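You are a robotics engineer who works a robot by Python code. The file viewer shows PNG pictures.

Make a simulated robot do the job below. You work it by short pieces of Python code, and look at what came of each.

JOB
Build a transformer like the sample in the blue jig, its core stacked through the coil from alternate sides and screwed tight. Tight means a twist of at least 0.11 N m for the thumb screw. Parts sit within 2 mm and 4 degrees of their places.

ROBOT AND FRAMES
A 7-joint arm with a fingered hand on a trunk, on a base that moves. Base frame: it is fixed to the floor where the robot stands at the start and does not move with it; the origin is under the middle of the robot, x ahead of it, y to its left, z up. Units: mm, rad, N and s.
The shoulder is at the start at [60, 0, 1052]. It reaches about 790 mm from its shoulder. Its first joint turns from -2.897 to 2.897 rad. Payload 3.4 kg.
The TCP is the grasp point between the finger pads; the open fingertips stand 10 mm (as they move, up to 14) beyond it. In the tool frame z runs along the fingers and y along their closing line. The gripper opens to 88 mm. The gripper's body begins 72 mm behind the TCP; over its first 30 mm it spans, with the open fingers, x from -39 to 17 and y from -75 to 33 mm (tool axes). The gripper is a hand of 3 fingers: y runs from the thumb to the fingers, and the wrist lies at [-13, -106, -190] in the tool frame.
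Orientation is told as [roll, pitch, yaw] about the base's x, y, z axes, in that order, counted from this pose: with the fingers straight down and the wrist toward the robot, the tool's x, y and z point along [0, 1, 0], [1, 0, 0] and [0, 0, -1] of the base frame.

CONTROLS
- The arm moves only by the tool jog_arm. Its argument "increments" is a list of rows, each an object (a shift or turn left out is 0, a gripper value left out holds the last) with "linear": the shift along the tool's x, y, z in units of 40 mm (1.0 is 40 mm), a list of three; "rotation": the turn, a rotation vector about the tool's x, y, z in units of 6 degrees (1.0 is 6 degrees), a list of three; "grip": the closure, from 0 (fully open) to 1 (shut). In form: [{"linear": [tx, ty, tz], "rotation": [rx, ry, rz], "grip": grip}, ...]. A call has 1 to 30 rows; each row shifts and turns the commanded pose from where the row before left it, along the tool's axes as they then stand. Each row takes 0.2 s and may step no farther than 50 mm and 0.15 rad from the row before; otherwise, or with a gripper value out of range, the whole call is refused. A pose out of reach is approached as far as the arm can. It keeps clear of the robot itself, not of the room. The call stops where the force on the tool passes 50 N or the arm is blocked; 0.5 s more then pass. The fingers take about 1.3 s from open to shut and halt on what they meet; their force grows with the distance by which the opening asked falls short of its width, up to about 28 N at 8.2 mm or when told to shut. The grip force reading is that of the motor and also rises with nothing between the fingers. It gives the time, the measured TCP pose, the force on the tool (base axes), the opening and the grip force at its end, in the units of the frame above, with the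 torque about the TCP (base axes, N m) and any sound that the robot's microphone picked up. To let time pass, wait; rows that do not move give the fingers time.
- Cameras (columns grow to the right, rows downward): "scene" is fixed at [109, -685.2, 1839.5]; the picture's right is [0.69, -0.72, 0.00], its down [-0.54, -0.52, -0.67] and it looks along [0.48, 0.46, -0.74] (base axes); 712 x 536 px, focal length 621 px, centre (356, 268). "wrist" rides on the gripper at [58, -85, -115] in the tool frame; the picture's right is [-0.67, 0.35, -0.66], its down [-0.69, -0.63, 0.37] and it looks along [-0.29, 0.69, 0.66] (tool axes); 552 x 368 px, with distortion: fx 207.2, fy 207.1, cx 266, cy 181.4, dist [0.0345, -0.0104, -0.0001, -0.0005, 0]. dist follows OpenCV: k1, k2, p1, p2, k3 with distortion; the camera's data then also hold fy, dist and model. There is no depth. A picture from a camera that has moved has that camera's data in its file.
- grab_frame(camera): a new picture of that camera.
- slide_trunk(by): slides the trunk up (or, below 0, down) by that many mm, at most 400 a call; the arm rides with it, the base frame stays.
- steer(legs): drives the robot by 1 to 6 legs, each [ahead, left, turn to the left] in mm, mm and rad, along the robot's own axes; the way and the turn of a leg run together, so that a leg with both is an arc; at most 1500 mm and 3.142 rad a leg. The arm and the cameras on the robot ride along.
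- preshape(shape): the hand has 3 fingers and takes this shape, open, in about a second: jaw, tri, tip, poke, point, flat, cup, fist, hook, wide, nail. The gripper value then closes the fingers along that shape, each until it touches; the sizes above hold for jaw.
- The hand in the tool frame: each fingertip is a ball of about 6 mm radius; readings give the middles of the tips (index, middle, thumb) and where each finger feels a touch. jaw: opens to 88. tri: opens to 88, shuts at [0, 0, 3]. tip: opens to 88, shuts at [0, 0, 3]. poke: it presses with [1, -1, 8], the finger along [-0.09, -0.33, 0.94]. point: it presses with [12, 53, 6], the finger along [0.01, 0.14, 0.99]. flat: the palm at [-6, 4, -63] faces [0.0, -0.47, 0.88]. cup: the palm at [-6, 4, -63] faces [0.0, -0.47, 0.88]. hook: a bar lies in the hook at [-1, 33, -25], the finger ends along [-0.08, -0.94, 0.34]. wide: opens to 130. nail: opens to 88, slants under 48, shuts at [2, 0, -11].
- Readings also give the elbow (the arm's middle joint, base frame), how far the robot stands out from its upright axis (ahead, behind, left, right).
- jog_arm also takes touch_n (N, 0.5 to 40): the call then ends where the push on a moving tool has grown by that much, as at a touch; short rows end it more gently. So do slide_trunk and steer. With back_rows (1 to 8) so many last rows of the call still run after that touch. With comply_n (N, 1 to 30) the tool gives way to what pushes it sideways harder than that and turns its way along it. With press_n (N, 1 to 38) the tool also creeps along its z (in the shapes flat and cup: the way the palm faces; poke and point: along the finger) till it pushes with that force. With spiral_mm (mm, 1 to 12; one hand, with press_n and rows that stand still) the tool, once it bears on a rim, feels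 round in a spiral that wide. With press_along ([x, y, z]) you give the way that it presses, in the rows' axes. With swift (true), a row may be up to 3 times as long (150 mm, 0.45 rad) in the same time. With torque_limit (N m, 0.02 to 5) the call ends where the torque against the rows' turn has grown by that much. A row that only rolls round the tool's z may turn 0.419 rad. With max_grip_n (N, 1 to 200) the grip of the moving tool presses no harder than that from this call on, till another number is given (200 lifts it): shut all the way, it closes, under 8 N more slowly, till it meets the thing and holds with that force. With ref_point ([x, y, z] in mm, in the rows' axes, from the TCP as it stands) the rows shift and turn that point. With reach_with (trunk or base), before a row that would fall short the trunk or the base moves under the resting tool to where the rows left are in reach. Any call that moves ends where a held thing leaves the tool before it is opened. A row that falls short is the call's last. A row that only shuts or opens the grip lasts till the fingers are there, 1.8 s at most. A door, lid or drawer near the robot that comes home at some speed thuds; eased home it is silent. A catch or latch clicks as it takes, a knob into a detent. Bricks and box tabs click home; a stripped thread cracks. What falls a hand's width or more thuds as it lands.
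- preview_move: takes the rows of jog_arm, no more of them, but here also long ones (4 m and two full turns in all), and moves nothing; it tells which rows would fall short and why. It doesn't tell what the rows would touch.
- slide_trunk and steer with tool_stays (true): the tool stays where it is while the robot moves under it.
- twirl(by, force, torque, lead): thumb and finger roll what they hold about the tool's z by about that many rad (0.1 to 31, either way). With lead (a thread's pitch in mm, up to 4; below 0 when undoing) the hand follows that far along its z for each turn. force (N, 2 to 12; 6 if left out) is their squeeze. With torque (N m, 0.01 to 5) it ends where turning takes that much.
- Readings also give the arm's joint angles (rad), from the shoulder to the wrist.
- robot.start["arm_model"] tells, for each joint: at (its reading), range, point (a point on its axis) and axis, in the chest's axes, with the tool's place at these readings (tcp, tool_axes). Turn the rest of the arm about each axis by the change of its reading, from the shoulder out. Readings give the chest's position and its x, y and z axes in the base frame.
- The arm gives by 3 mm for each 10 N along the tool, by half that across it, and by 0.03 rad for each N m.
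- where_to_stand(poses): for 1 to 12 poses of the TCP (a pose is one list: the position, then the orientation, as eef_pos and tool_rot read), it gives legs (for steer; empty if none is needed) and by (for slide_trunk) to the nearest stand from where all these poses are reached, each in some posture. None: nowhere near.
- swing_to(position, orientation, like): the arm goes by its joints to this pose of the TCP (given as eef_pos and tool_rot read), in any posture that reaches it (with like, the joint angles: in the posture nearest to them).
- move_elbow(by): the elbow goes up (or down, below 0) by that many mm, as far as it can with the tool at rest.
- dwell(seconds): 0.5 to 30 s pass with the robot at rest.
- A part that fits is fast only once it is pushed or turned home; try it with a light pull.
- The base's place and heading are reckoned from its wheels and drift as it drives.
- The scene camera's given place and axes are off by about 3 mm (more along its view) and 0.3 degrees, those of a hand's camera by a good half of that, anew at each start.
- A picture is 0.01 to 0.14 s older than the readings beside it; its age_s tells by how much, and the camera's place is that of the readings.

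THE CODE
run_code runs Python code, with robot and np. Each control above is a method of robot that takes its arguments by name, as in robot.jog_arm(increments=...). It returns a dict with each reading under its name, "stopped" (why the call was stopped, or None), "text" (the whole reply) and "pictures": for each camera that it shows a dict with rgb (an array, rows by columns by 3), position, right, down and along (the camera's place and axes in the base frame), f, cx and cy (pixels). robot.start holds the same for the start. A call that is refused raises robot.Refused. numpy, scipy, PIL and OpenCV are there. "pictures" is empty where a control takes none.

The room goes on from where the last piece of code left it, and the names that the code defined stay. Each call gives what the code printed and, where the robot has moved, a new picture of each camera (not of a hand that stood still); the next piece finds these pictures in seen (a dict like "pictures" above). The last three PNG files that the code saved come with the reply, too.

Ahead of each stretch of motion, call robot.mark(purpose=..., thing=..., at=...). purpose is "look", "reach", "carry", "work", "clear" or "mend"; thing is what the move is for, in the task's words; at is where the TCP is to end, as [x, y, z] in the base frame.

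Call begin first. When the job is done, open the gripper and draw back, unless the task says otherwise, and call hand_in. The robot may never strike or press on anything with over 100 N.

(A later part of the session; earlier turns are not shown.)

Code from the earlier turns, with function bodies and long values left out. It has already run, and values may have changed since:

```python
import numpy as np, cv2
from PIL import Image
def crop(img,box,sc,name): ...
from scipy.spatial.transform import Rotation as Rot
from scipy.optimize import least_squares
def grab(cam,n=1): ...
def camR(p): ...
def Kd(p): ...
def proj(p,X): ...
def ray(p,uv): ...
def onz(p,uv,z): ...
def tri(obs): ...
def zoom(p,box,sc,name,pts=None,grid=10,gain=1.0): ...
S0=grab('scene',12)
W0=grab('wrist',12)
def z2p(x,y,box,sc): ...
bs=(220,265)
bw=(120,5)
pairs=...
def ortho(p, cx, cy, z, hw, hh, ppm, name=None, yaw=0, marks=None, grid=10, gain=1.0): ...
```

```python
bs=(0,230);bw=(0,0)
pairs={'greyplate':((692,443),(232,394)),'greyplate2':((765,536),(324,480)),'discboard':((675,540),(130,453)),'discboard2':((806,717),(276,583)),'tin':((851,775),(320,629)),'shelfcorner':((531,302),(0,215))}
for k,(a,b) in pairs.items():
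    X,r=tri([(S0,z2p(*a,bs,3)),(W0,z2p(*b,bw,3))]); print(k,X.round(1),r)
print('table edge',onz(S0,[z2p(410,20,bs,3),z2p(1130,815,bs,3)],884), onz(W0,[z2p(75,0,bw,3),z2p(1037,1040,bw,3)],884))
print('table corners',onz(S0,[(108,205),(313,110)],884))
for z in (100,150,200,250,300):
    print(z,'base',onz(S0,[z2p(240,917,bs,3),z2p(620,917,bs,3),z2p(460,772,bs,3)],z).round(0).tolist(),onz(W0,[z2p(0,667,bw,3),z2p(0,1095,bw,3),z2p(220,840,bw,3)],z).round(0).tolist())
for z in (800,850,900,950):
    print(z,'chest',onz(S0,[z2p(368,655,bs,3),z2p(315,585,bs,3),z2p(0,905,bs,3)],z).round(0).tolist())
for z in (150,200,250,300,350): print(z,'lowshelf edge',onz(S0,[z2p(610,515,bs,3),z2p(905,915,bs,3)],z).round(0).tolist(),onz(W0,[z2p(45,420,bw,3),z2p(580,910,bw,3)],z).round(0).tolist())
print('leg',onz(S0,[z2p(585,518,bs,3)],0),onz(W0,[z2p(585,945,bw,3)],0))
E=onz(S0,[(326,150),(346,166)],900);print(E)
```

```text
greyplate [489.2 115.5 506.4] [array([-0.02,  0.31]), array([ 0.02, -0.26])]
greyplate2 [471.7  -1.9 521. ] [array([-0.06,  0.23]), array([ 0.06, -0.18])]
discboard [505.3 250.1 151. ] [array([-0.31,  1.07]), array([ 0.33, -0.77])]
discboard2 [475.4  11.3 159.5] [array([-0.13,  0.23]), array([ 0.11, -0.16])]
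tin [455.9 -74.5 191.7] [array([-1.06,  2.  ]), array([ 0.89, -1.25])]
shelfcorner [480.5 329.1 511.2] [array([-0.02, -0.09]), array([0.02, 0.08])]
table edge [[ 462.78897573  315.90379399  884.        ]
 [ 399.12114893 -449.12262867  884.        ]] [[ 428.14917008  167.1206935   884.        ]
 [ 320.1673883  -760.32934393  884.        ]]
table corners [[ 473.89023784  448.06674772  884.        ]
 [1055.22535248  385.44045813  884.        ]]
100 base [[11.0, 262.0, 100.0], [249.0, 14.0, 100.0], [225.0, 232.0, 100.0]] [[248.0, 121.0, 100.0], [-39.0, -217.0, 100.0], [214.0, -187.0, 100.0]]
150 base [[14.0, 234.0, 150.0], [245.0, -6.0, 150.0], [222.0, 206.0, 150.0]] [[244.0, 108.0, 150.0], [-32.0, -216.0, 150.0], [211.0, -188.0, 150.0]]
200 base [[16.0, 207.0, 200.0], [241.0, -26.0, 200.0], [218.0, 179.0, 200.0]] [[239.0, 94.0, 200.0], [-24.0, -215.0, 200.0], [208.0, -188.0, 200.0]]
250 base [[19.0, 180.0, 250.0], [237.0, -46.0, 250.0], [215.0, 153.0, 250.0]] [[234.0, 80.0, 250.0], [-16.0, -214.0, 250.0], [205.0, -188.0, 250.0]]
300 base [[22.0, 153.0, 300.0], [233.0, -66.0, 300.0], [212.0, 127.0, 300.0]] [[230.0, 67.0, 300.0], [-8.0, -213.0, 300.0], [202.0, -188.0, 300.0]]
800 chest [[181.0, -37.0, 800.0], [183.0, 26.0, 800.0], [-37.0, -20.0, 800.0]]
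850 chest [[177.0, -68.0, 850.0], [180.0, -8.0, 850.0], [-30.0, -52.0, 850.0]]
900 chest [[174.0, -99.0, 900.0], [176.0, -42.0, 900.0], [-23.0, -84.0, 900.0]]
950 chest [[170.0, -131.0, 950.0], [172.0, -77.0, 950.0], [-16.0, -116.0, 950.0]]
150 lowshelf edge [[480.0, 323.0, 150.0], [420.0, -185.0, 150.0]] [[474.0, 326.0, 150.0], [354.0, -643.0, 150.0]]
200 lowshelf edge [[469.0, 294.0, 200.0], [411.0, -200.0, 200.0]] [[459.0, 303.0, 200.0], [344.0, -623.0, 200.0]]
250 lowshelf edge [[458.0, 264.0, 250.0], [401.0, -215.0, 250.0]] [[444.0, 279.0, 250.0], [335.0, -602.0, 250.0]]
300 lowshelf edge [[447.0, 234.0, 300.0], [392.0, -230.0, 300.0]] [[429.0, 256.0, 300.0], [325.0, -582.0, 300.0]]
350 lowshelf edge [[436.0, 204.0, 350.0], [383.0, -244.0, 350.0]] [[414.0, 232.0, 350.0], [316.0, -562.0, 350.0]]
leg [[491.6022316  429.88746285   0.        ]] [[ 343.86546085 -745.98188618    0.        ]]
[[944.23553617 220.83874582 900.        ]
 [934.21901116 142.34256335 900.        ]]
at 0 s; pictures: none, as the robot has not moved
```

```python
AM=robot.start['arm_model']
R0=np.array([[0,1,0],[1,0,0],[0,0,-1.]]).T
def Rrpy(r): return Rot.from_euler('xyz',r).as_matrix()@R0
def Ryaw(y): return Rrpy([0,0,y])
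def rpyR(R): return Rot.from_matrix(R@R0.T).as_euler('xyz')
_pt=np.array(AM['point']);_ax=np.array(AM['axis']);_ax/=np.linalg.norm(_ax,axis=1)[:,None];_at=np.array(AM['at']);_rg=np.array(AM['range'])
def fk(q):
    R=np.eye(3);t=np.zeros(3);el=None
    for i in range(7):
        Ri=Rot.from_rotvec(_ax[i]*(q[i]-_at[i])).as_matrix()
        t=t+R@(_pt[i]-Ri@_pt[i]);R=R@Ri
        if i==3: el=R@_pt[3]+t
    return R@np.array(AM['tcp'])+t,R@np.array(AM['tool_axes']).T,el
def ik(p,R,base,q0=None,cz=1052.8):
    c,s_=np.cos(base[2]),np.sin(base[2]);B=np.array([[c,-s_,0],[s_,c,0],[0,0,1]])
    pl=B.T@(np.array(p)-[base[0],base[1],cz]);Rl=B.T@R
    q0=_at if q0 is None else q0
    def f(q):
        a,b,e=fk(q);return np.r_[a-pl,200*Rot.from_matrix(b@Rl.T).as_rotvec(),0.3*(q-q0)]
    r=least_squares(f,np.clip(q0,_rg[:,0]+.06,_rg[:,1]-.06),bounds=(_rg[:,0]+.05,_rg[:,1]-.05))
    return r.x,np.linalg.norm(r.fun[:6])
TY=np.radians(-7.2)
def uv2xy(u,v): return np.array([np.cos(TY)*u-np.sin(TY)*v,np.sin(TY)*u+np.cos(TY)*v])
T={'brass':(733,-628,893,8),'coil88':(506,-22,930,88),'coil-2':(506,-22,930,-2),'jig':(539,-173,910,-7),'jig83':(539,-173,930,83),'jig-97':(539,-173,930,-97),'ER3':(750,-459,898,12),'ER2':(727,-351,898,12),'ER1':(705,-243,898,12),
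'EL1':(697,206,898,84),'EL2':(807,194,898,84),'EL3d':(914,182,898,-6),'I1':(495,42,898,-13),'I3':(520,140,898,-13),'I6':(556,290,898,-13),'green':(553,-331,898,14),'sc4':(560,-572,950,-7)}
for u,v in [(165,-270),(165,-120),(170,170)]:
    b=np.r_[uv2xy(u,v),TY];print('stand',u,v,b.round(2))
    for k,t in T.items():
        q,e=ik(t[:3],Ryaw(np.radians(t[3])),b)
        print('  ',k,round(e,1),q.round(2) if e<2 else '')
```

```text
stand 165 -270 [ 1.2986e+02 -2.8855e+02 -1.3000e-01]
   brass 0.0 [ 0.52  1.23 -0.14  0.54  0.71  1.   -1.08]
   coil88 0.0 [-0.18  0.31  0.46  1.98  0.71  0.66 -1.58]
   coil-2 0.0 [ 0.9  -1.27  1.48  2.11  1.23  0.85  0.06]
   jig 0.0 [-0.18  0.03  0.42  2.39 -1.17  0.39  1.63]
   jig83 0.0 [ 0.11  0.24  0.31  2.06  0.76  0.89 -1.89]
   jig-97 0.0 [ 1.46 -1.42  1.48  1.73  0.76  1.58  1.48]
   ER3 0.0 [ 0.24  0.8  -0.07  1.27  0.71  0.63 -1.1 ]
   ER2 0.0 [ 0.05  0.6  -0.03  1.61  0.7   0.41 -0.98]
   ER1 0.0 [-0.29  0.51 -0.14  1.77  0.62  0.27 -0.7 ]
   EL1 49.1 
   EL2 109.3 
   EL3d 155.4 
   I1 0.0 [ 0.94 -1.42  1.56  1.83  1.08  0.97  0.58]
   I3 0.0 [-1.73  0.98 -0.83  1.26  0.05  0.91  1.31]
   I6 53.1 
   green 0.0 [ 0.28  0.07  0.14  2.4   1.27  0.31 -1.68]
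   sc4 0.0 [ 0.56  0.29 -0.14  1.89  0.84  0.59 -1.32]
stand 165 -120 [ 1.4866e+02 -1.3973e+02 -1.3000e-01]
   brass 59.1 
   coil88 0.0 [ 0.11  0.09  0.31  2.24  0.81  0.92 -2.01]
   coil-2 8.1 
   jig 10.7 
   jig83 0.0 [ 0.38  0.25  0.13  2.03  0.66  1.14 -2.19]
   jig-97 0.0 [ 1.58 -1.42  1.42  2.1   0.8   1.29  1.08]
   ER3 0.0 [ 0.5   1.14 -0.12  0.68  0.72  0.98 -1.16]
   ER2 0.0 [ 0.37  0.73 -0.04  1.4   0.77  0.65 -1.27]
   ER1 0.0 [ 0.23  0.51  0.04  1.76  0.8   0.41 -1.2 ]
   EL1 0.0 [-0.54  1.05  0.11  0.84  0.55  0.96 -1.26]
   EL2 48.0 
   EL3d 79.5 
   I1 0.0 [-0.43  0.07  0.54  2.41 -1.14  0.66  1.99]
   I3 0.0 [ 0.91 -1.42  1.53  2.02  1.18  0.93  0.39]
   I6 0.0 [ 1.28 -1.42  1.66  1.2   0.91  1.1   0.89]
   green 0.0 [ 0.56  0.25 -0.05  2.16  1.07  0.62 -1.84]
   sc4 0.0 [ 0.8   0.69 -0.18  1.3   0.82  0.91 -1.36]
stand 170 170 [ 1.8997e+02  1.4735e+02 -1.3000e-01]
   brass 221.5 
   coil88 0.0 [ 0.66  0.32 -0.01  1.93  0.46  1.39 -2.53]
   coil-2 5.9 
   jig 0.0 [ 0.75  0.32 -0.18  2.02  1.04  0.66 -1.72]
   jig83 0.0 [ 0.83  0.79 -0.01  1.18  0.42  1.68 -2.49]
   jig-97 0.0 [-0.68  0.96 -1.5   2.03  0.71  0.66  0.52]
   ER3 121.2 
   ER2 49.0 
   ER1 0.0 [ 0.7   1.04 -0.1   0.86  0.76  1.04 -1.4 ]
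   EL1 0.0 [ 0.14  0.63  0.23  1.58  0.61  1.02 -1.9 ]
   EL2 0.0 [-0.01  1.14  0.05  0.67  0.61  1.36 -1.7 ]
   EL3d 0.0 [-0.38  1.17 -0.49  0.7   0.43  0.7   0.06]
   I1 53.2 
   I3 52.8 
   I6 0.0 [-0.25  0.02  0.55  2.46 -1.18  0.55  1.92]
   green 0.0 [ 1.01  1.05 -0.11  0.85  0.78  1.26 -1.69]
   sc4 117.4
at 0 s; pictures: none, as the robot has not moved
```

```python
LOG=[]
cur=dict(robot.start)
def upd(r,show=True):
    global cur
    cur=r; LOG.append({k:v for k,v in r.items() if k not in('pictures',)})
    if show: print('t',r['time_s'],'stop',r['stopped'],'p',r['eef_pos'],'rot',r['tool_rot'],'F',r['ft_force'],'T',r['wrist_torque'],'w',r['gripper_width'],'ff',r['finger_force'])
    return r
def base_now():
    ax=np.array(cur['chest axes']);p=cur['chest position']
    return np.array([p[0],p[1],np.arctan2(ax[0][1],ax[0][0])])
def drive(u,v,**kw):
    b=base_now();d=uv2xy(u,v)-b[:2];th=TY-b[2]
    a=-(b[2]+th/2);k=1 if abs(th)<1e-6 else (th/2)/np.sin(th/2)
    leg=[float(k*(np.cos(a)*d[0]-np.sin(a)*d[1])),float(k*(np.sin(a)*d[0]+np.cos(a)*d[1])),float(th)]
    print('leg',np.round(leg,3))
    return upd(robot.steer(legs=[leg],**kw))
TY=np.radians(-7.1)
robot.mark(purpose='reach',thing='brass frame',at=[733,-628,895])
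r=drive(160,-310);print(r['text'])
r=upd(robot.preshape(shape='wide'));print(r['text'])
```

```text
leg [ 1.41549e+02 -3.18855e+02 -1.24000e-01]
t 2.3 stop None p [313.7, -616.1, 1139.4] rot [-0.001, 0.001, -0.137] F [0.1, 0.0, -0.7] T [-0.02, 0.0, 0.01] w 87.6 ff 0.2
time_s: 2.3
eef_pos: [313.7, -616.1, 1139.4]
tool_rot: [-0.001, 0.001, -0.137]
ft_force: [0.1, 0.0, -0.7]
wrist_torque: [-0.02, 0.0, 0.01]
gripper_width: 87.6
finger_force: 0.2
shape: jaw
fingertips: [[5.2, 48.6, 2.1], [-8.9, 50.3, 2.1], [0.1, -50.5, 1.6]]
joint angles: [0.806, -0.314, -0.417, 1.911, 0.494, 1.307, -1.3]
elbow: [138.2, -309.7, 1308.3]
trunk travel left (down, up): [-525.0, 65.0]
robot x, y, heading: [121.4, -335.1, -0.141]
stands out: [294.0, 261.0, 266.0, 308.0]
chest position: [119.7, -335.5, 1053.0]
chest axes: [[0.9908, -0.1352, 0.0006], [0.1352, 0.9908, -0.0003], [-0.0005, 0.0004, 1.0]]
t 3.2 stop None p [313.8, -616.2, 1139.3] rot [-0.001, 0.001, -0.137] F [-0.5, 0.2, 0.2] T [-0.02, -0.01, 0.0] w 128.7 ff 0.1
time_s: 3.2
eef_pos: [313.8, -616.2, 1139.3]
tool_rot: [-0.001, 0.001, -0.137]
ft_force: [-0.5, 0.2, 0.2]
wrist_torque: [-0.02, -0.01, 0.0]
gripper_width: 128.7
finger_force: 0.1
shape: wide
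fingertips: [[5.1, 68.7, -11.7], [-8.4, 68.6, -9.9], [-0.8, -69.2, -12.4]]
joint angles: [0.806, -0.314, -0.417, 1.911, 0.494, 1.307, -1.3]
elbow: [138.2, -309.7, 1308.3]
trunk travel left (down, up): [-525.0, 65.0]
robot x, y, heading: [121.3, -335.0, -0.141]
stands out: [310.0, 261.0, 266.0, 308.0]
chest position: [119.7, -335.6, 1053.0]
chest axes: [[0.9908, -0.1351, 0.0004], [0.1351, 0.9908, -0.0001], [-0.0004, 0.0002, 1.0]]
at 3 s; pictures: scene, wrist
```

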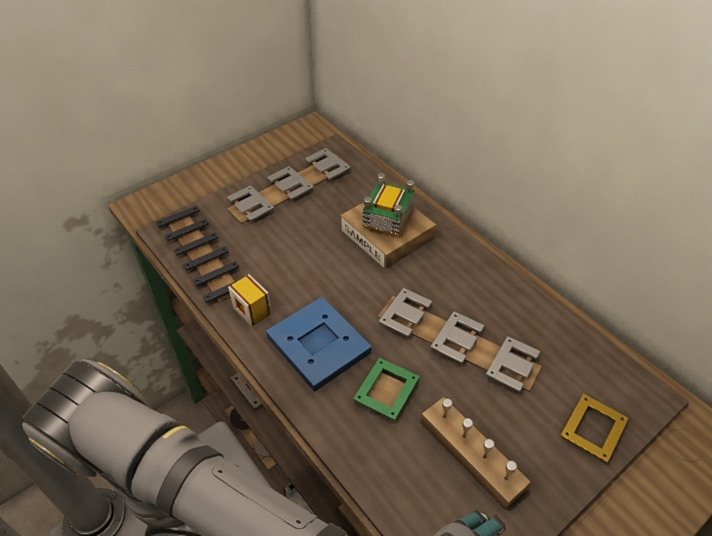

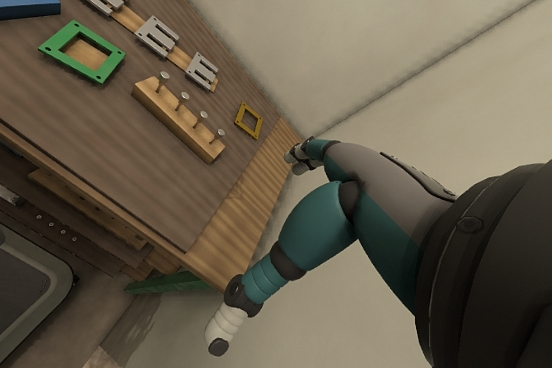

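```python
from scipy.ndimage import map_coordinates, gaussian_filter
def rect(x0,x1,y0,y1): return np.array([[x0,y0],[x1,y0],[x1,y1],[x0,y1]],float)
def circ(x,y,r,n=16): a=np.arange(n)*2*np.pi/n; return np.c_[x+r*np.cos(a),y+r*np.sin(a)]
# part frames: x along the 96 mm width, origin at the centre of the finished core, z=0 top face
def mFrame(hr=2.6): return [rect(-48,48,-40,40),rect(-32,32,-24,24)]+[circ(a,b,hr) for a in(-40,40) for b in(-32,32)]
def mE(hr=2.8): # back at +y, legs toward -y
    return [np.array([[-48,40],[-48,-24],[-32,-24],[-32,24],[-16,24],[-16,-24],[16,-24],[16,24],[32,24],[32,-24],[48,-24],[48,40]],float),circ(-40,32,hr),circ(40,32,hr)]
def mI(hr=2.8): return [rect(-48,48,-8,8),circ(-40,0,hr),circ(40,0,hr)]
def mJig(): return [rect(-65,65,-75,75),rect(-31.5,31.5,-23.5,23.5)]+[circ(a,b,5) for a in(-40,40) for b in(-32,32)]
def samples(model,step=2.0,margin=1.5):
    P=[];Tn=[];ID=[]
    for k,poly in enumerate(model):
        n=len(poly)
        if n>=16:
            c=poly.mean(0)
            for q in poly:
                d=(q-c)/np.linalg.norm(q-c);P.append(q);Tn.append([-d[1],d[0]]);ID.append((k,0))
            continue
        for i in range(n if n>2 else 1):
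            a,b=poly[i],poly[(i+1)%n];L=np.linalg.norm(b-a);d=(b-a)/L
            for t in np.linspace(margin,L-margin,max(2,int(L/step))): P.append(a+d*t);Tn.append(d);ID.append((k,i))
    P=np.c_[np.array(P),np.zeros(len(P))];Tn=np.c_[np.array(Tn),np.zeros(len(Tn))]
    return P,Tn,np.array(ID)
def poseR(po): return Rot.from_euler('xyz',[po[4] if len(po)>4 else 0,po[5] if len(po)>4 else 0,0]).as_matrix()@Rot.from_euler('z',po[3]).as_matrix()
def place(P,po):
    P=np.array(P,float)
    if P.shape[1]==2: P=np.c_[P,np.zeros(len(P))]
    return P@poseR(po).T+np.array(po[:3])
def lin(p):
    if '_lin' not in p: p['_lin']=(p['rgb']/255.)**1.0*255
    return p['_lin']
def edges(p,X,Tw,rng,thr=4):
    uv=proj(p,X);t=proj(p,X+Tw*.2)-uv;t/=np.linalg.norm(t,axis=1)[:,None];n=np.c_[-t[:,1],t[:,0]]
    ss=np.arange(-rng-1,rng+1.01,.25);pts=uv[:,None]+n[:,None]*ss[None,:,None]
    img=lin(p);H,W=img.shape[:2]
    if '_sp' not in p:
        from scipy.ndimage import spline_filter
        p['_sp']=[spline_filter(gaussian_filter(img[...,c],.4)) for c in range(3)]
    pr=np.stack([map_coordinates(p['_sp'][c],[pts[...,1],pts[...,0]],order=3,prefilter=False,mode='nearest') for c in range(3)],-1)
    g=np.linalg.norm(pr[:,4:]-pr[:,:-4],axis=-1);s2=ss[2:-2]
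    pk=np.zeros_like(g,bool);pk[:,1:-1]=(g[:,1:-1]>=g[:,:-2])&(g[:,1:-1]>g[:,2:])
    sc=np.where(pk,g*np.exp(-.5*(s2/(rng*.7))**2),0);j=np.clip(sc.argmax(1),1,g.shape[1]-2);i=np.arange(len(j))
    a,b,c=g[i,j-1],g[i,j],g[i,j+1];off=s2[j]+.25*np.clip(.5*(a-c)/np.minimum(a-2*b+c,-1e-9),-1,1)
    ok=(sc.max(1)>thr)&(uv[:,0]>3)&(uv[:,0]<W-4)&(uv[:,1]>3)&(uv[:,1]<H-4)
    if 'mask' in p: ok&=~p['mask'][np.clip(uv[:,1].round().astype(int),0,H-1),np.clip(uv[:,0].round().astype(int),0,W-1)]
    return uv+n*off[:,None],n,ok,b
def fit(ps,model,po,free=(0,1,3),rngs=(4,3,2,1.5,1.2),keep=None,step=2.0,ret=False,thr=4):
    if isinstance(ps,dict): ps=[ps]
    P,Tn,ID=samples(model,step);po=np.array(list(po)+[0,0][:6-len(po)],float);free=list(free)
    if keep is not None:
        m=keep(P,ID);P,Tn,ID=P[m],Tn[m],ID[m]
    for rng in rngs:
        X=place(P,po);Tw=Tn@poseR(po).T;obs=[edges(p,X,Tw,rng,thr) for p in ps]
        def f(x):
            q=po.copy();q[free]=x;X=place(P,q)
            return np.concatenate([(((proj(p,X)-e)*n).sum(1))[ok] for p,(e,n,ok,w) in zip(ps,obs)])
        r=least_squares(f,po[free],loss='cauchy',f_scale=max(.2,rng*.2),x_scale=[1 if k<3 else .02 for k in free]);po[free]=r.x
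    res=f(r.x)
    info=dict(n=len(res),med=float(np.median(abs(res))),inl=float(np.mean(abs(res)<.5)))
    if ret: info.update(obs=obs,P=P,ID=ID,Tn=Tn)
    return po,info
def fmt(po): return '%.2f %.2f %.2f yaw %.2f'%(po[0],po[1],po[2],np.degrees(po[3]))+(' tilt %.2f %.2f'%tuple(np.degrees(po[4:6])) if len(po)>4 and (po[4] or po[5]) else '')
def polys(model,po): return [place(m,po) for m in model]
def overlay(p,items,name,box=None,sc=3,gain=1.):
    H,W=p['rgb'].shape[:2]
    if box is None:
        uv=np.vstack([proj(p,q) for it in items for q in it]);box=(max(0,int(uv[:,0].min()-15)),max(0,int(uv[:,1].min()-15)),min(W,int(uv[:,0].max()+15)),min(H,int(uv[:,1].max()+15)))
        sc=max(2,min(10,int(1100/max(box[2]-box[0],box[3]-box[1]))))
    x0,y0,x1,y1=box
    c=cv2.resize(np.clip(p['rgb'][y0:y1,x0:x1]*float(gain),0,255).astype(np.uint8),None,fx=sc,fy=sc,interpolation=cv2.INTER_CUBIC)
    cols=[(255,0,0),(0,255,255),(255,0,255),(0,255,0)]
    for k,it in enumerate(items):
        for q in it:
            if len(q)<16: q=np.vstack([np.linspace(q[i],q[(i+1)%len(q)],8) for i in range(len(q))])
            uv=(proj(p,q)-[x0,y0]+.5)*sc-.5
            cv2.polylines(c,[np.round(uv*16).astype(np.int32)],True,cols[k%4],1,cv2.LINE_AA,4)
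    Image.fromarray(c).save(name)
d=np.radians
def Efromholes(h1,h2,z): # h1 = local -x hole, h2 = local +x hole
    h1,h2=np.array(h1,float),np.array(h2,float);yaw=np.arctan2(*(h2-h1)[::-1]);c=(h1+h2)/2-32*np.array([-np.sin(yaw),np.cos(yaw)]);return [c[0],c[1],z,yaw]
init={'jig':(mJig(),[539.3,-173.2,904,d(-7)]),'brass':(mFrame(),[737,-627.5,893,d(8.2)]),'green':(mFrame(),[553.3,-330.5,900,d(14.3)]),
'ER1':(mE(),Efromholes((659,-229.5),(737.5,-212.5),900)),'ER2':(mE(),Efromholes((681.5,-337),(759.5,-320.5),900)),'ER3':(mE(),Efromholes((704.5,-444.5),(783,-428),900)),
'EL1':(mE(),Efromholes((723.5,247),(714,167.5),900)),'EL2':(mE(),Efromholes((832.5,234.5),(823.5,155),900)),'EL3':(mE(),Efromholes((941.5,222),(932.5,142.5),900))}
for i in range(6): init['I%d'%(i+1)]=(mI(),[501+i*11.1,47.3+i*48.7,900,d(-12.7)])
SP={}
for k,(m,po) in init.items():
    a,inf=fit(S0,m,po,rngs=(2,1.5,1.2,1));b,inf2=fit(S0,m,a,free=(0,1,2,3),rngs=(1.2,1));SP[k]=a
    print(k,fmt(a),inf,'| free z',fmt(b))
overlay(S0,[sum([polys(init[k][0],SP[k]) for k in ['jig','brass','green','ER1','ER2','ER3']],[])],'a.png',box=(260,280,640,470),sc=4)
overlay(S0,[sum([polys(init[k][0],SP[k]) for k in SP if k[:2]=='EL' or k[0]=='I'],[])],'b.png')
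W1=grab('wrist',6)
overlay(W1,[sum([polys(init[k][0],SP[k]) for k in ['brass','green','ER2','ER3']],[])],'c.png')
```

```text
jig 539.81 -172.81 904.00 yaw -7.13 {'n': 452, 'med': 0.19246579353766383, 'inl': 0.9977876106194691} | free z 537.36 -175.81 909.63 yaw -7.12
brass 741.27 -628.24 893.00 yaw 8.09 {'n': 352, 'med': 0.11631160954252859, 'inl': 0.9829545454545454} | free z 739.74 -628.38 895.28 yaw 8.08
green 552.77 -330.91 900.00 yaw 14.64 {'n': 352, 'med': 0.12144118761344672, 'inl': 0.9943181818181818} | free z 551.28 -332.14 903.24 yaw 14.65
ER1 704.31 -252.60 900.00 yaw 12.02 {'n': 288, 'med': 0.16838795321859923, 'inl': 0.9756944444444444} | free z 700.20 -255.72 906.32 yaw 12.08
ER2 726.99 -360.26 900.00 yaw 12.08 {'n': 287, 'med': 0.17052331418241798, 'inl': 0.9790940766550522} | free z 724.44 -361.72 903.87 yaw 12.03
ER3 749.78 -467.84 900.00 yaw 12.03 {'n': 288, 'med': 0.17216818593035987, 'inl': 0.9791666666666666} | free z 749.58 -467.91 900.29 yaw 12.03
EL1 686.44 210.52 900.00 yaw -96.71 {'n': 288, 'med': 0.15790309113788278, 'inl': 0.9444444444444444} | free z 683.08 205.47 905.32 yaw -96.73
EL2 795.60 198.18 900.00 yaw -96.55 {'n': 281, 'med': 0.1676882863418495, 'inl': 0.9359430604982206} | free z 789.69 190.71 907.95 yaw -96.51
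EL3 905.28 185.74 900.00 yaw -96.12 {'n': 284, 'med': 0.22682700440172898, 'inl': 0.8873239436619719} | free z 893.98 173.79 912.97 yaw -96.29
I1 499.94 46.28 900.00 yaw -13.26 {'n': 116, 'med': 0.13370841515625098, 'inl': 0.8103448275862069} | free z 500.63 47.65 898.26 yaw -13.27
I2 510.90 95.19 900.00 yaw -12.91 {'n': 142, 'med': 0.11858528444449543, 'inl': 0.9295774647887324} | free z 507.47 88.79 907.75 yaw -12.89
I3 522.14 143.92 900.00 yaw -12.85 {'n': 143, 'med': 0.09696854064771375, 'inl': 0.9090909090909091} | free z 518.84 137.82 906.96 yaw -12.82
I4 533.33 192.63 900.00 yaw -13.03 {'n': 143, 'med': 0.11335489272082129, 'inl': 0.916083916083916} | free z 530.12 186.42 906.67 yaw -13.00
I5 544.37 241.42 900.00 yaw -12.80 {'n': 143, 'med': 0.11839418209101704, 'inl': 0.965034965034965} | free z 540.82 234.34 907.20 yaw -12.78
I6 555.80 290.16 900.00 yaw -12.92 {'n': 144, 'med': 0.09928456220942863, 'inl': 0.9722222222222222} | free z 552.57 283.61 906.37 yaw -12.97
at 3 s; pictures: a.png, b.png, c.png
```

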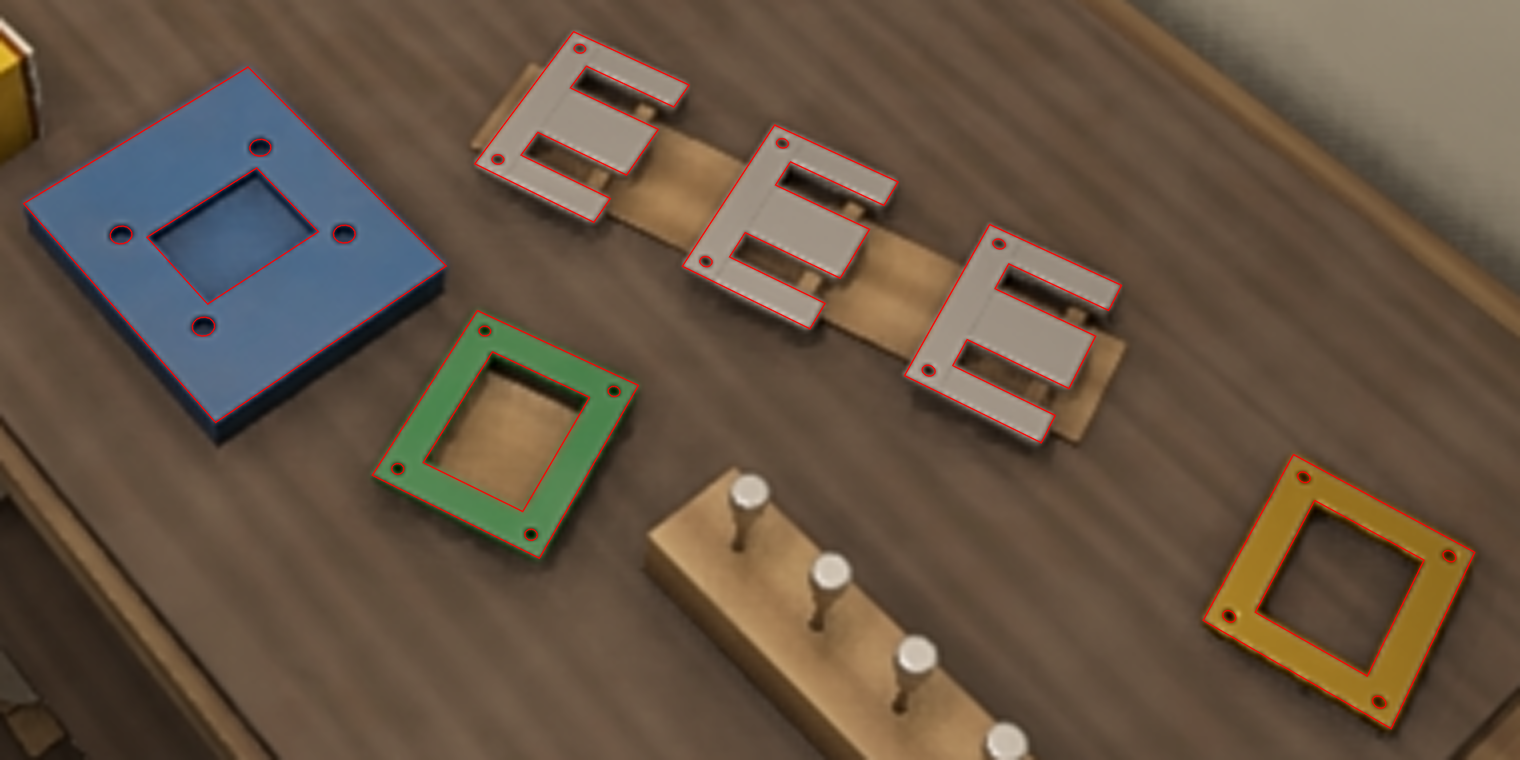

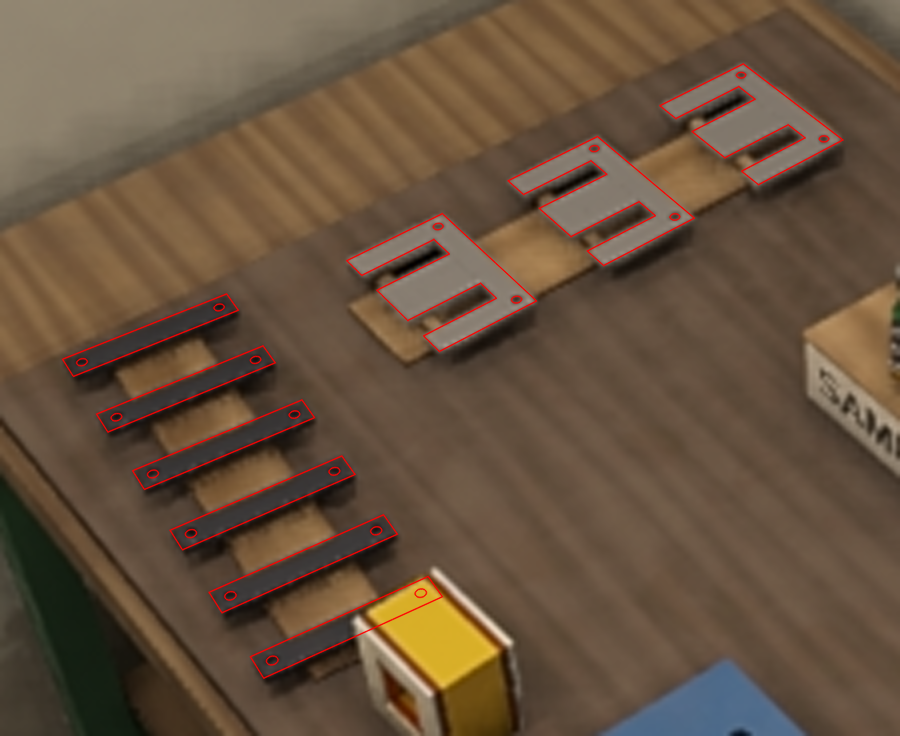

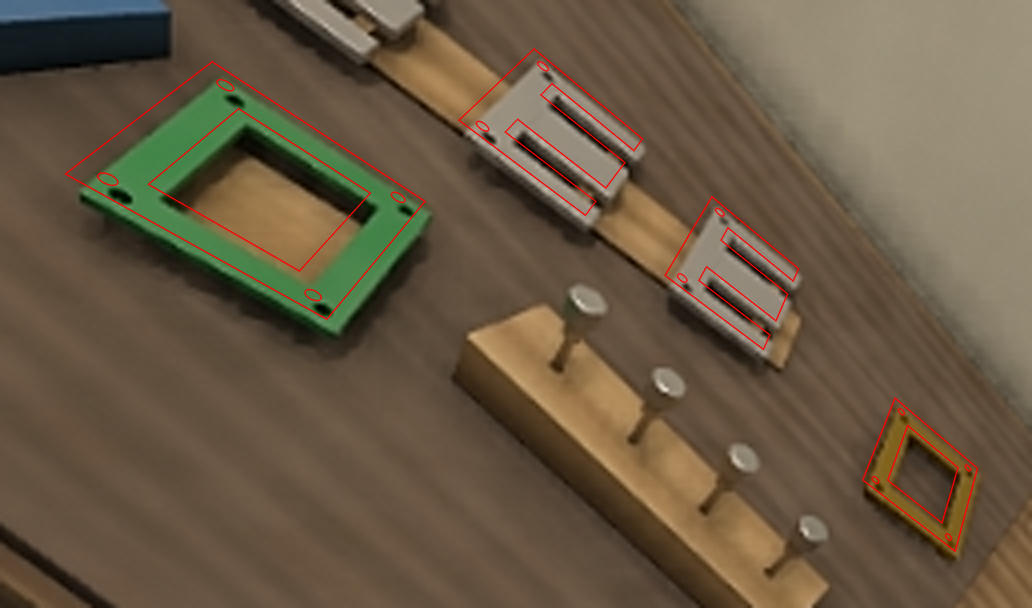

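```python
def rigid(A,B):
    A,B=np.array(A)[:,:2],np.array(B)[:,:2];a,b=A-A.mean(0),B-B.mean(0)
    th=np.arctan2((a[:,0]*b[:,1]-a[:,1]*b[:,0]).sum(),(a*b).sum());R=np.array([[np.cos(th),-np.sin(th)],[np.sin(th),np.cos(th)]])
    return np.r_[B.mean(0)-R@A.mean(0),th]
def app(REG,po):
    po=np.array(po,float).copy();c,s_=np.cos(REG[2]),np.sin(REG[2]);po[:2]=np.array([[c,-s_],[s_,c]])@po[:2]+REG[:2]
    if len(po)>3: po[3]+=REG[2]
    return po
A=[];B=[]
for k in ['green','ER2','ER3','brass']:
    po=SP[k]+[-3,-7,0,0,0,0]
    a,inf=fit(W1,init[k][0],po,rngs=(3,2,1.5,1,1));print(k,fmt(a),inf,(a-SP[k])[:2].round(1));A.append(SP[k]);B.append(a)
REG=rigid(A,B);print(REG,[ (app(REG,a)-b)[:2].round(1) for a,b in zip(A,B)])
def pose(): return np.array(cur['eef_pos'],float),Rrpy(cur['tool_rot'])
def path(wps,grip=None,v=40.,w=.12,start=None,blend=True,nmin=1,ease=True):
    """smooth rows through waypoints [(p,R),...]; corners rounded (Bezier-like B-spline)"""
    p0,Ra=pose() if start is None else start
    P=[p0]+[np.array(q[0],float) for q in wps];Rs=[Ra]+[q[1] for q in wps]
    V=np.array([np.r_[p,Rot.from_matrix(R@Ra.T).as_rotvec()] for p,R in zip(P,Rs)])
    pts=[V[0]]
    for i in range(1,len(V)-1):
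        r=wps[i-1][2] if len(wps[i-1])>2 else 30.
        a,b,c=V[i-1],V[i],V[i+1];la=np.linalg.norm((b-a)[:3]);lc=np.linalg.norm((c-b)[:3])
        A_=b+(a-b)*min(.5,r/max(la,1e-6));C_=b+(c-b)*min(.5,r/max(lc,1e-6))
        pts+=list(np.linspace(pts[-1],A_,20)[1:])+[(1-t)**2*A_+2*t*(1-t)*b+t*t*C_ for t in np.linspace(0,1,20)[1:]]
    pts+=list(np.linspace(pts[-1],V[-1],20)[1:]);pts=np.array(pts)
    dl=np.maximum(np.linalg.norm(np.diff(pts[:,:3],axis=0),axis=1)/v,np.linalg.norm(np.diff(pts[:,3:],axis=0),axis=1)/w)+1e-9
    s=np.r_[0,np.cumsum(dl)];L=s[-1]
    n=max(nmin,int(np.ceil(L+(1.5 if ease and L>1 else 0))))
    wt=np.ones(n)
    if ease and n>=3:
        wt[0]=.55;wt[-1]=.35
        if n>=5: wt[-2]=.7
    ss=np.cumsum(wt)/wt.sum()*L
    rows=[];pp,Rp=p0,Ra
    for i,t in enumerate(ss):
        x=np.array([np.interp(t,s,pts[:,j]) for j in range(6)]);R=Rot.from_rotvec(x[3:]).as_matrix()@Ra
        row={'linear':[float(a) for a in Rp.T@(x[:3]-pp)/40],'rotation':[float(a) for a in Rot.from_matrix(Rp.T@R).as_rotvec()/np.radians(6)]}
        rows.append(row);pp,Rp=x[:3],R
    if grip is not None:
        k=0
        if isinstance(grip,tuple): grip,k=grip
        rows[min(k,len(rows)-1)]['grip']=float(grip)
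    return rows
def go(wps,grip=None,v=40.,w=.12,nmin=1,ease=True,hold=0,**kw):
    rows=path(wps,grip,v,w,nmin=nmin,ease=ease)+[{}]*hold
    r=upd(robot.jog_arm(increments=rows,**kw))
    p,R=pose();print('   err',(p-wps[-1][0]).round(2),np.degrees(Rot.from_matrix(R@wps[-1][1].T).as_rotvec()).round(2),'rows',len(rows),'q',r['joint angles'])
    return r
def prev(wps,**kw):
    r=robot.preview_move(increments=path(wps,**kw));print(r['text'])
b=app(REG,SP['brass']);print(fmt(b))
prev([([b[0]-40,b[1],1010],Ryaw(b[3]),80),([b[0],b[1],935],Ryaw(b[3]))])
prev([([b[0]-40,b[1],1010],Ryaw(b[3]),80),([b[0],b[1],890],Ryaw(b[3]))])
```

```text
green 549.61 -337.35 900.00 yaw 14.60 {'n': 352, 'med': 0.17395850124844559, 'inl': 0.9744318181818182} [-3.2 -6.4]
ER2 722.93 -366.38 900.00 yaw 12.00 {'n': 288, 'med': 0.14728288689717278, 'inl': 0.9583333333333334} [-4.1 -6.1]
ER3 745.67 -473.42 900.00 yaw 12.08 {'n': 288, 'med': 0.13998345419180372, 'inl': 0.9375} [-4.1 -5.6]
brass 737.46 -632.89 893.00 yaw 8.11 {'n': 352, 'med': 0.13980428951595564, 'inl': 0.9772727272727273} [-3.8 -4.6]
[-4.25789926e+00 -6.43189091e+00  1.05872192e-03] [array([-0.8,  0.6]), array([0.2, 0.5]), array([ 0.3, -0.1]), array([ 0.2, -1. ])]
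737.68 -633.89 893.00 yaw 8.15
every row is in reach
fingertips at the last pose, as now bent (base frame): [[806.0, -619.0, 945.0], [808.0, -633.0, 944.0], [670.0, -645.0, 946.0]]
every row is in reach
fingertips at the last pose, as now bent (base frame): [[806.0, -619.0, 900.0], [808.0, -633.0, 899.0], [670.0, -645.0, 901.0]]
at 3 s; pictures: scene, wrist
```

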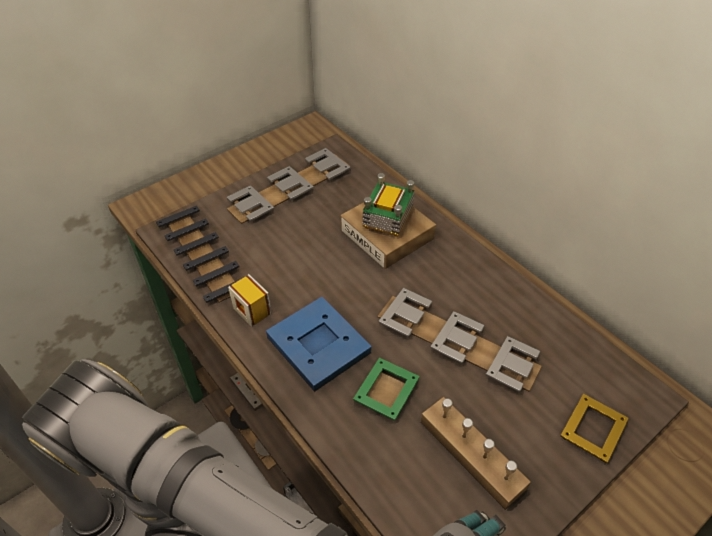

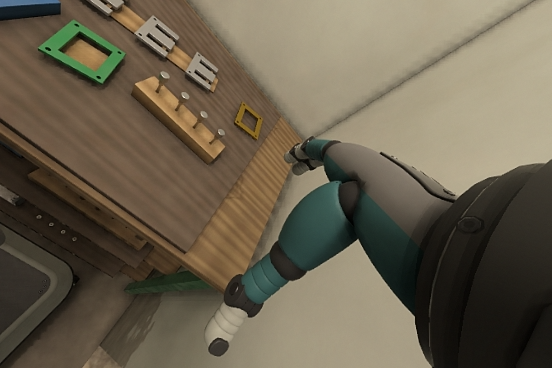

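```python
robot.mark(purpose='reach',thing='brass frame',at=[737,-633,893])
r=go([([b[0]-40,b[1],1010],Ryaw(b[3]),80),([b[0],b[1],932],Ryaw(b[3]))],grip=0.16)
print(r['fingertips'])
W2=grab('wrist',6)
a,inf=fit(W2,mFrame(),b,free=(0,1,3),rngs=(5,4,3,2,1.5));print(fmt(a),inf)
a,inf=fit(W2,mFrame(),a,free=(0,1,2,3),rngs=(3,2,1.5,1));print(fmt(a),inf)
overlay(W2,[polys(mFrame(),a)],'a.png');zoom(W2,(130,100,350,320),5,'b.png',gain=1.3)
```

```text
t 6.8 stop None p [740.4, -633.3, 931.3] rot [-0.002, -0.001, 0.146] F [0.7, -0.8, -0.1] T [-0.01, 0.01, 0.0] w 110.1 ff 0.1
   err [ 2.72  0.59 -0.7 ] [-0.11 -0.07  0.22] rows 14 q [0.435, 1.07, -0.103, 0.702, 0.639, 0.956, -1.009]
[[4.9, 59.9, -3.7], [-9.1, 60.1, -2.2], [0.1, -60.7, -4.3]]
740.61 -633.05 893.00 yaw 8.62 {'n': 326, 'med': 0.39290467767272574, 'inl': 0.6656441717791411}
741.23 -633.43 891.67 yaw 8.21 {'n': 323, 'med': 0.12873608149405838, 'inl': 0.7894736842105263}
at 7 s; pictures: scene, wrist, a.png, b.png
```

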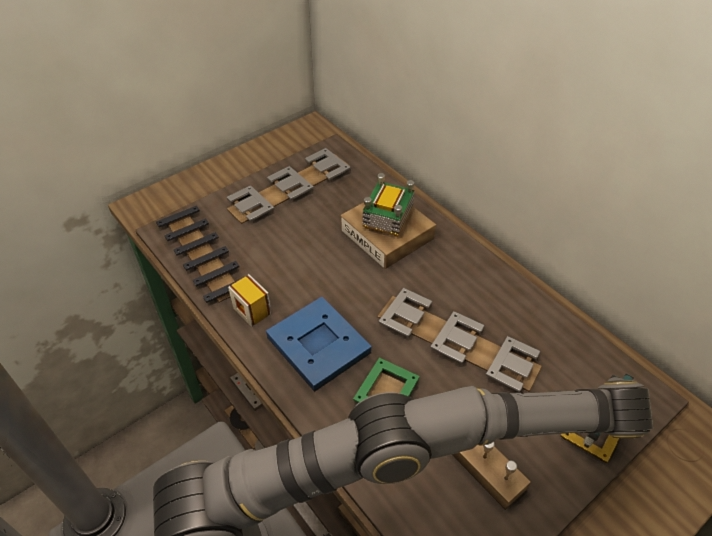

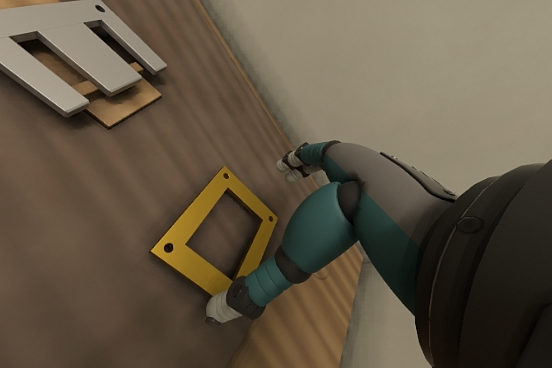

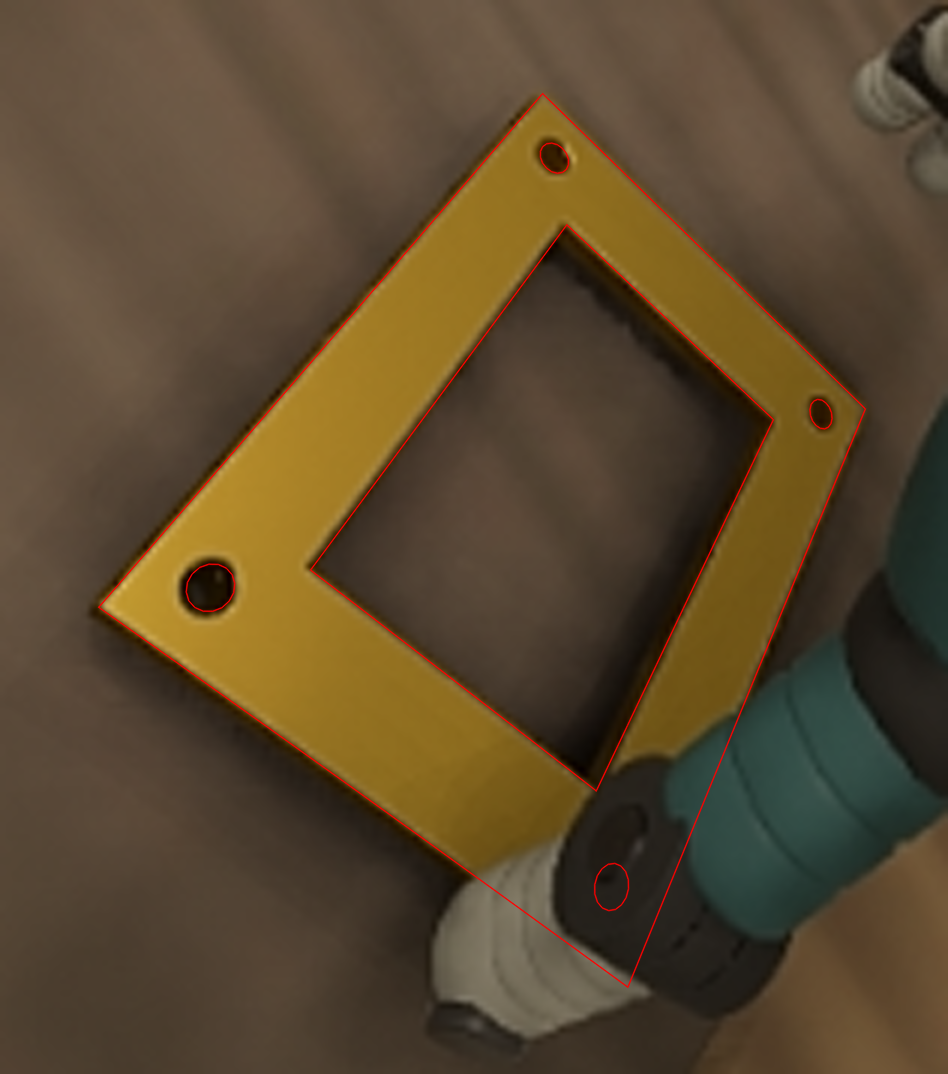

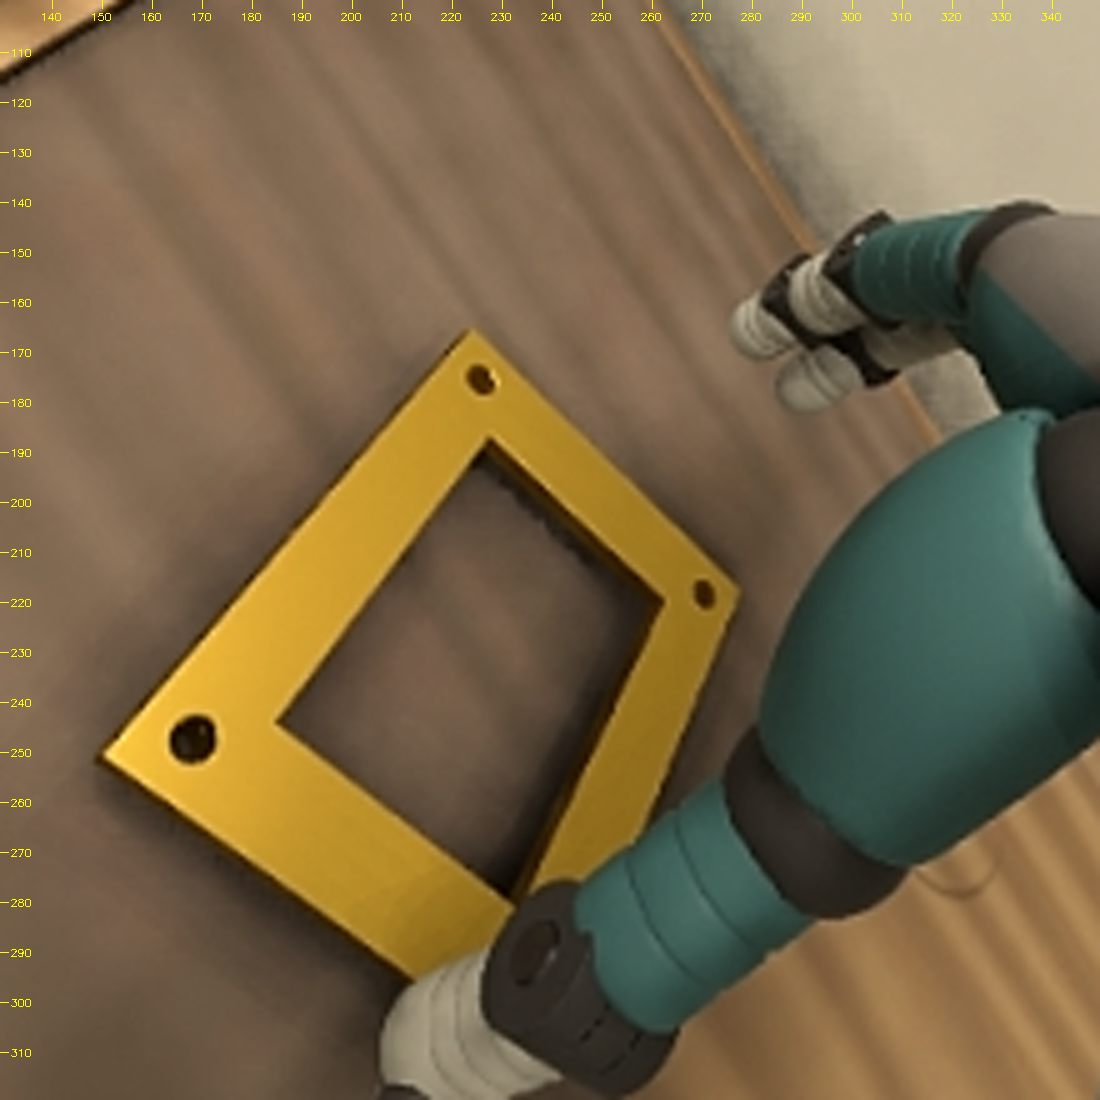

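```python
def tag(p):
    p['tp'],p['tR']=pose();p['tips']=np.array(cur['fingertips']);return p
tag(W2)
def camtool(p): return p['tR'].T@(p['position']-p['tp']),camR(p)@p['tR']
print(camtool(W2))
def ballpolys(p,r=6):
    out=[]
    for t in p['tips']:
        c=p['tp']+p['tR']@t;v=c-p['position'];v/=np.linalg.norm(v);a=np.cross(v,[0,0,1]);a/=np.linalg.norm(a);b_=np.cross(v,a)
        out.append(np.array([c+r*(np.cos(x)*a+np.sin(x)*b_) for x in np.arange(24)*np.pi/12]))
    return out
bp=ballpolys(W2)
overlay(W2,[bp],'a.png',box=(265,140,325,195),sc=14,gain=1.4)
overlay(W2,[bp],'b.png',box=(190,270,260,340),sc=12,gain=1.4)
e,inf=fit(W2,mE(),app(REG,SP['ER3'])+[3,0,-1,0,0,0],free=(0,1,2,3),rngs=(5,4,3,2,1.5,1));print(fmt(e),inf)
overlay(W2,[polys(mE(),e),polys(mE()[:1],e-[0,0,5,0,0,0])],'c.png',box=(0,0,180,135),sc=7,gain=1.2)
```

```text
(array([  58.93141055,  -86.70294591, -114.20485113]), array([[-0.67033604,  0.34781971, -0.65551315],
       [-0.68501828, -0.62962441,  0.36654133],
       [-0.28519845,  0.69475587,  0.6603668 ]]))
749.32 -472.80 898.90 yaw 12.02 {'n': 221, 'med': 0.11699922130209411, 'inl': 0.995475113122172}
at 7 s; pictures: a.png, b.png, c.png
```

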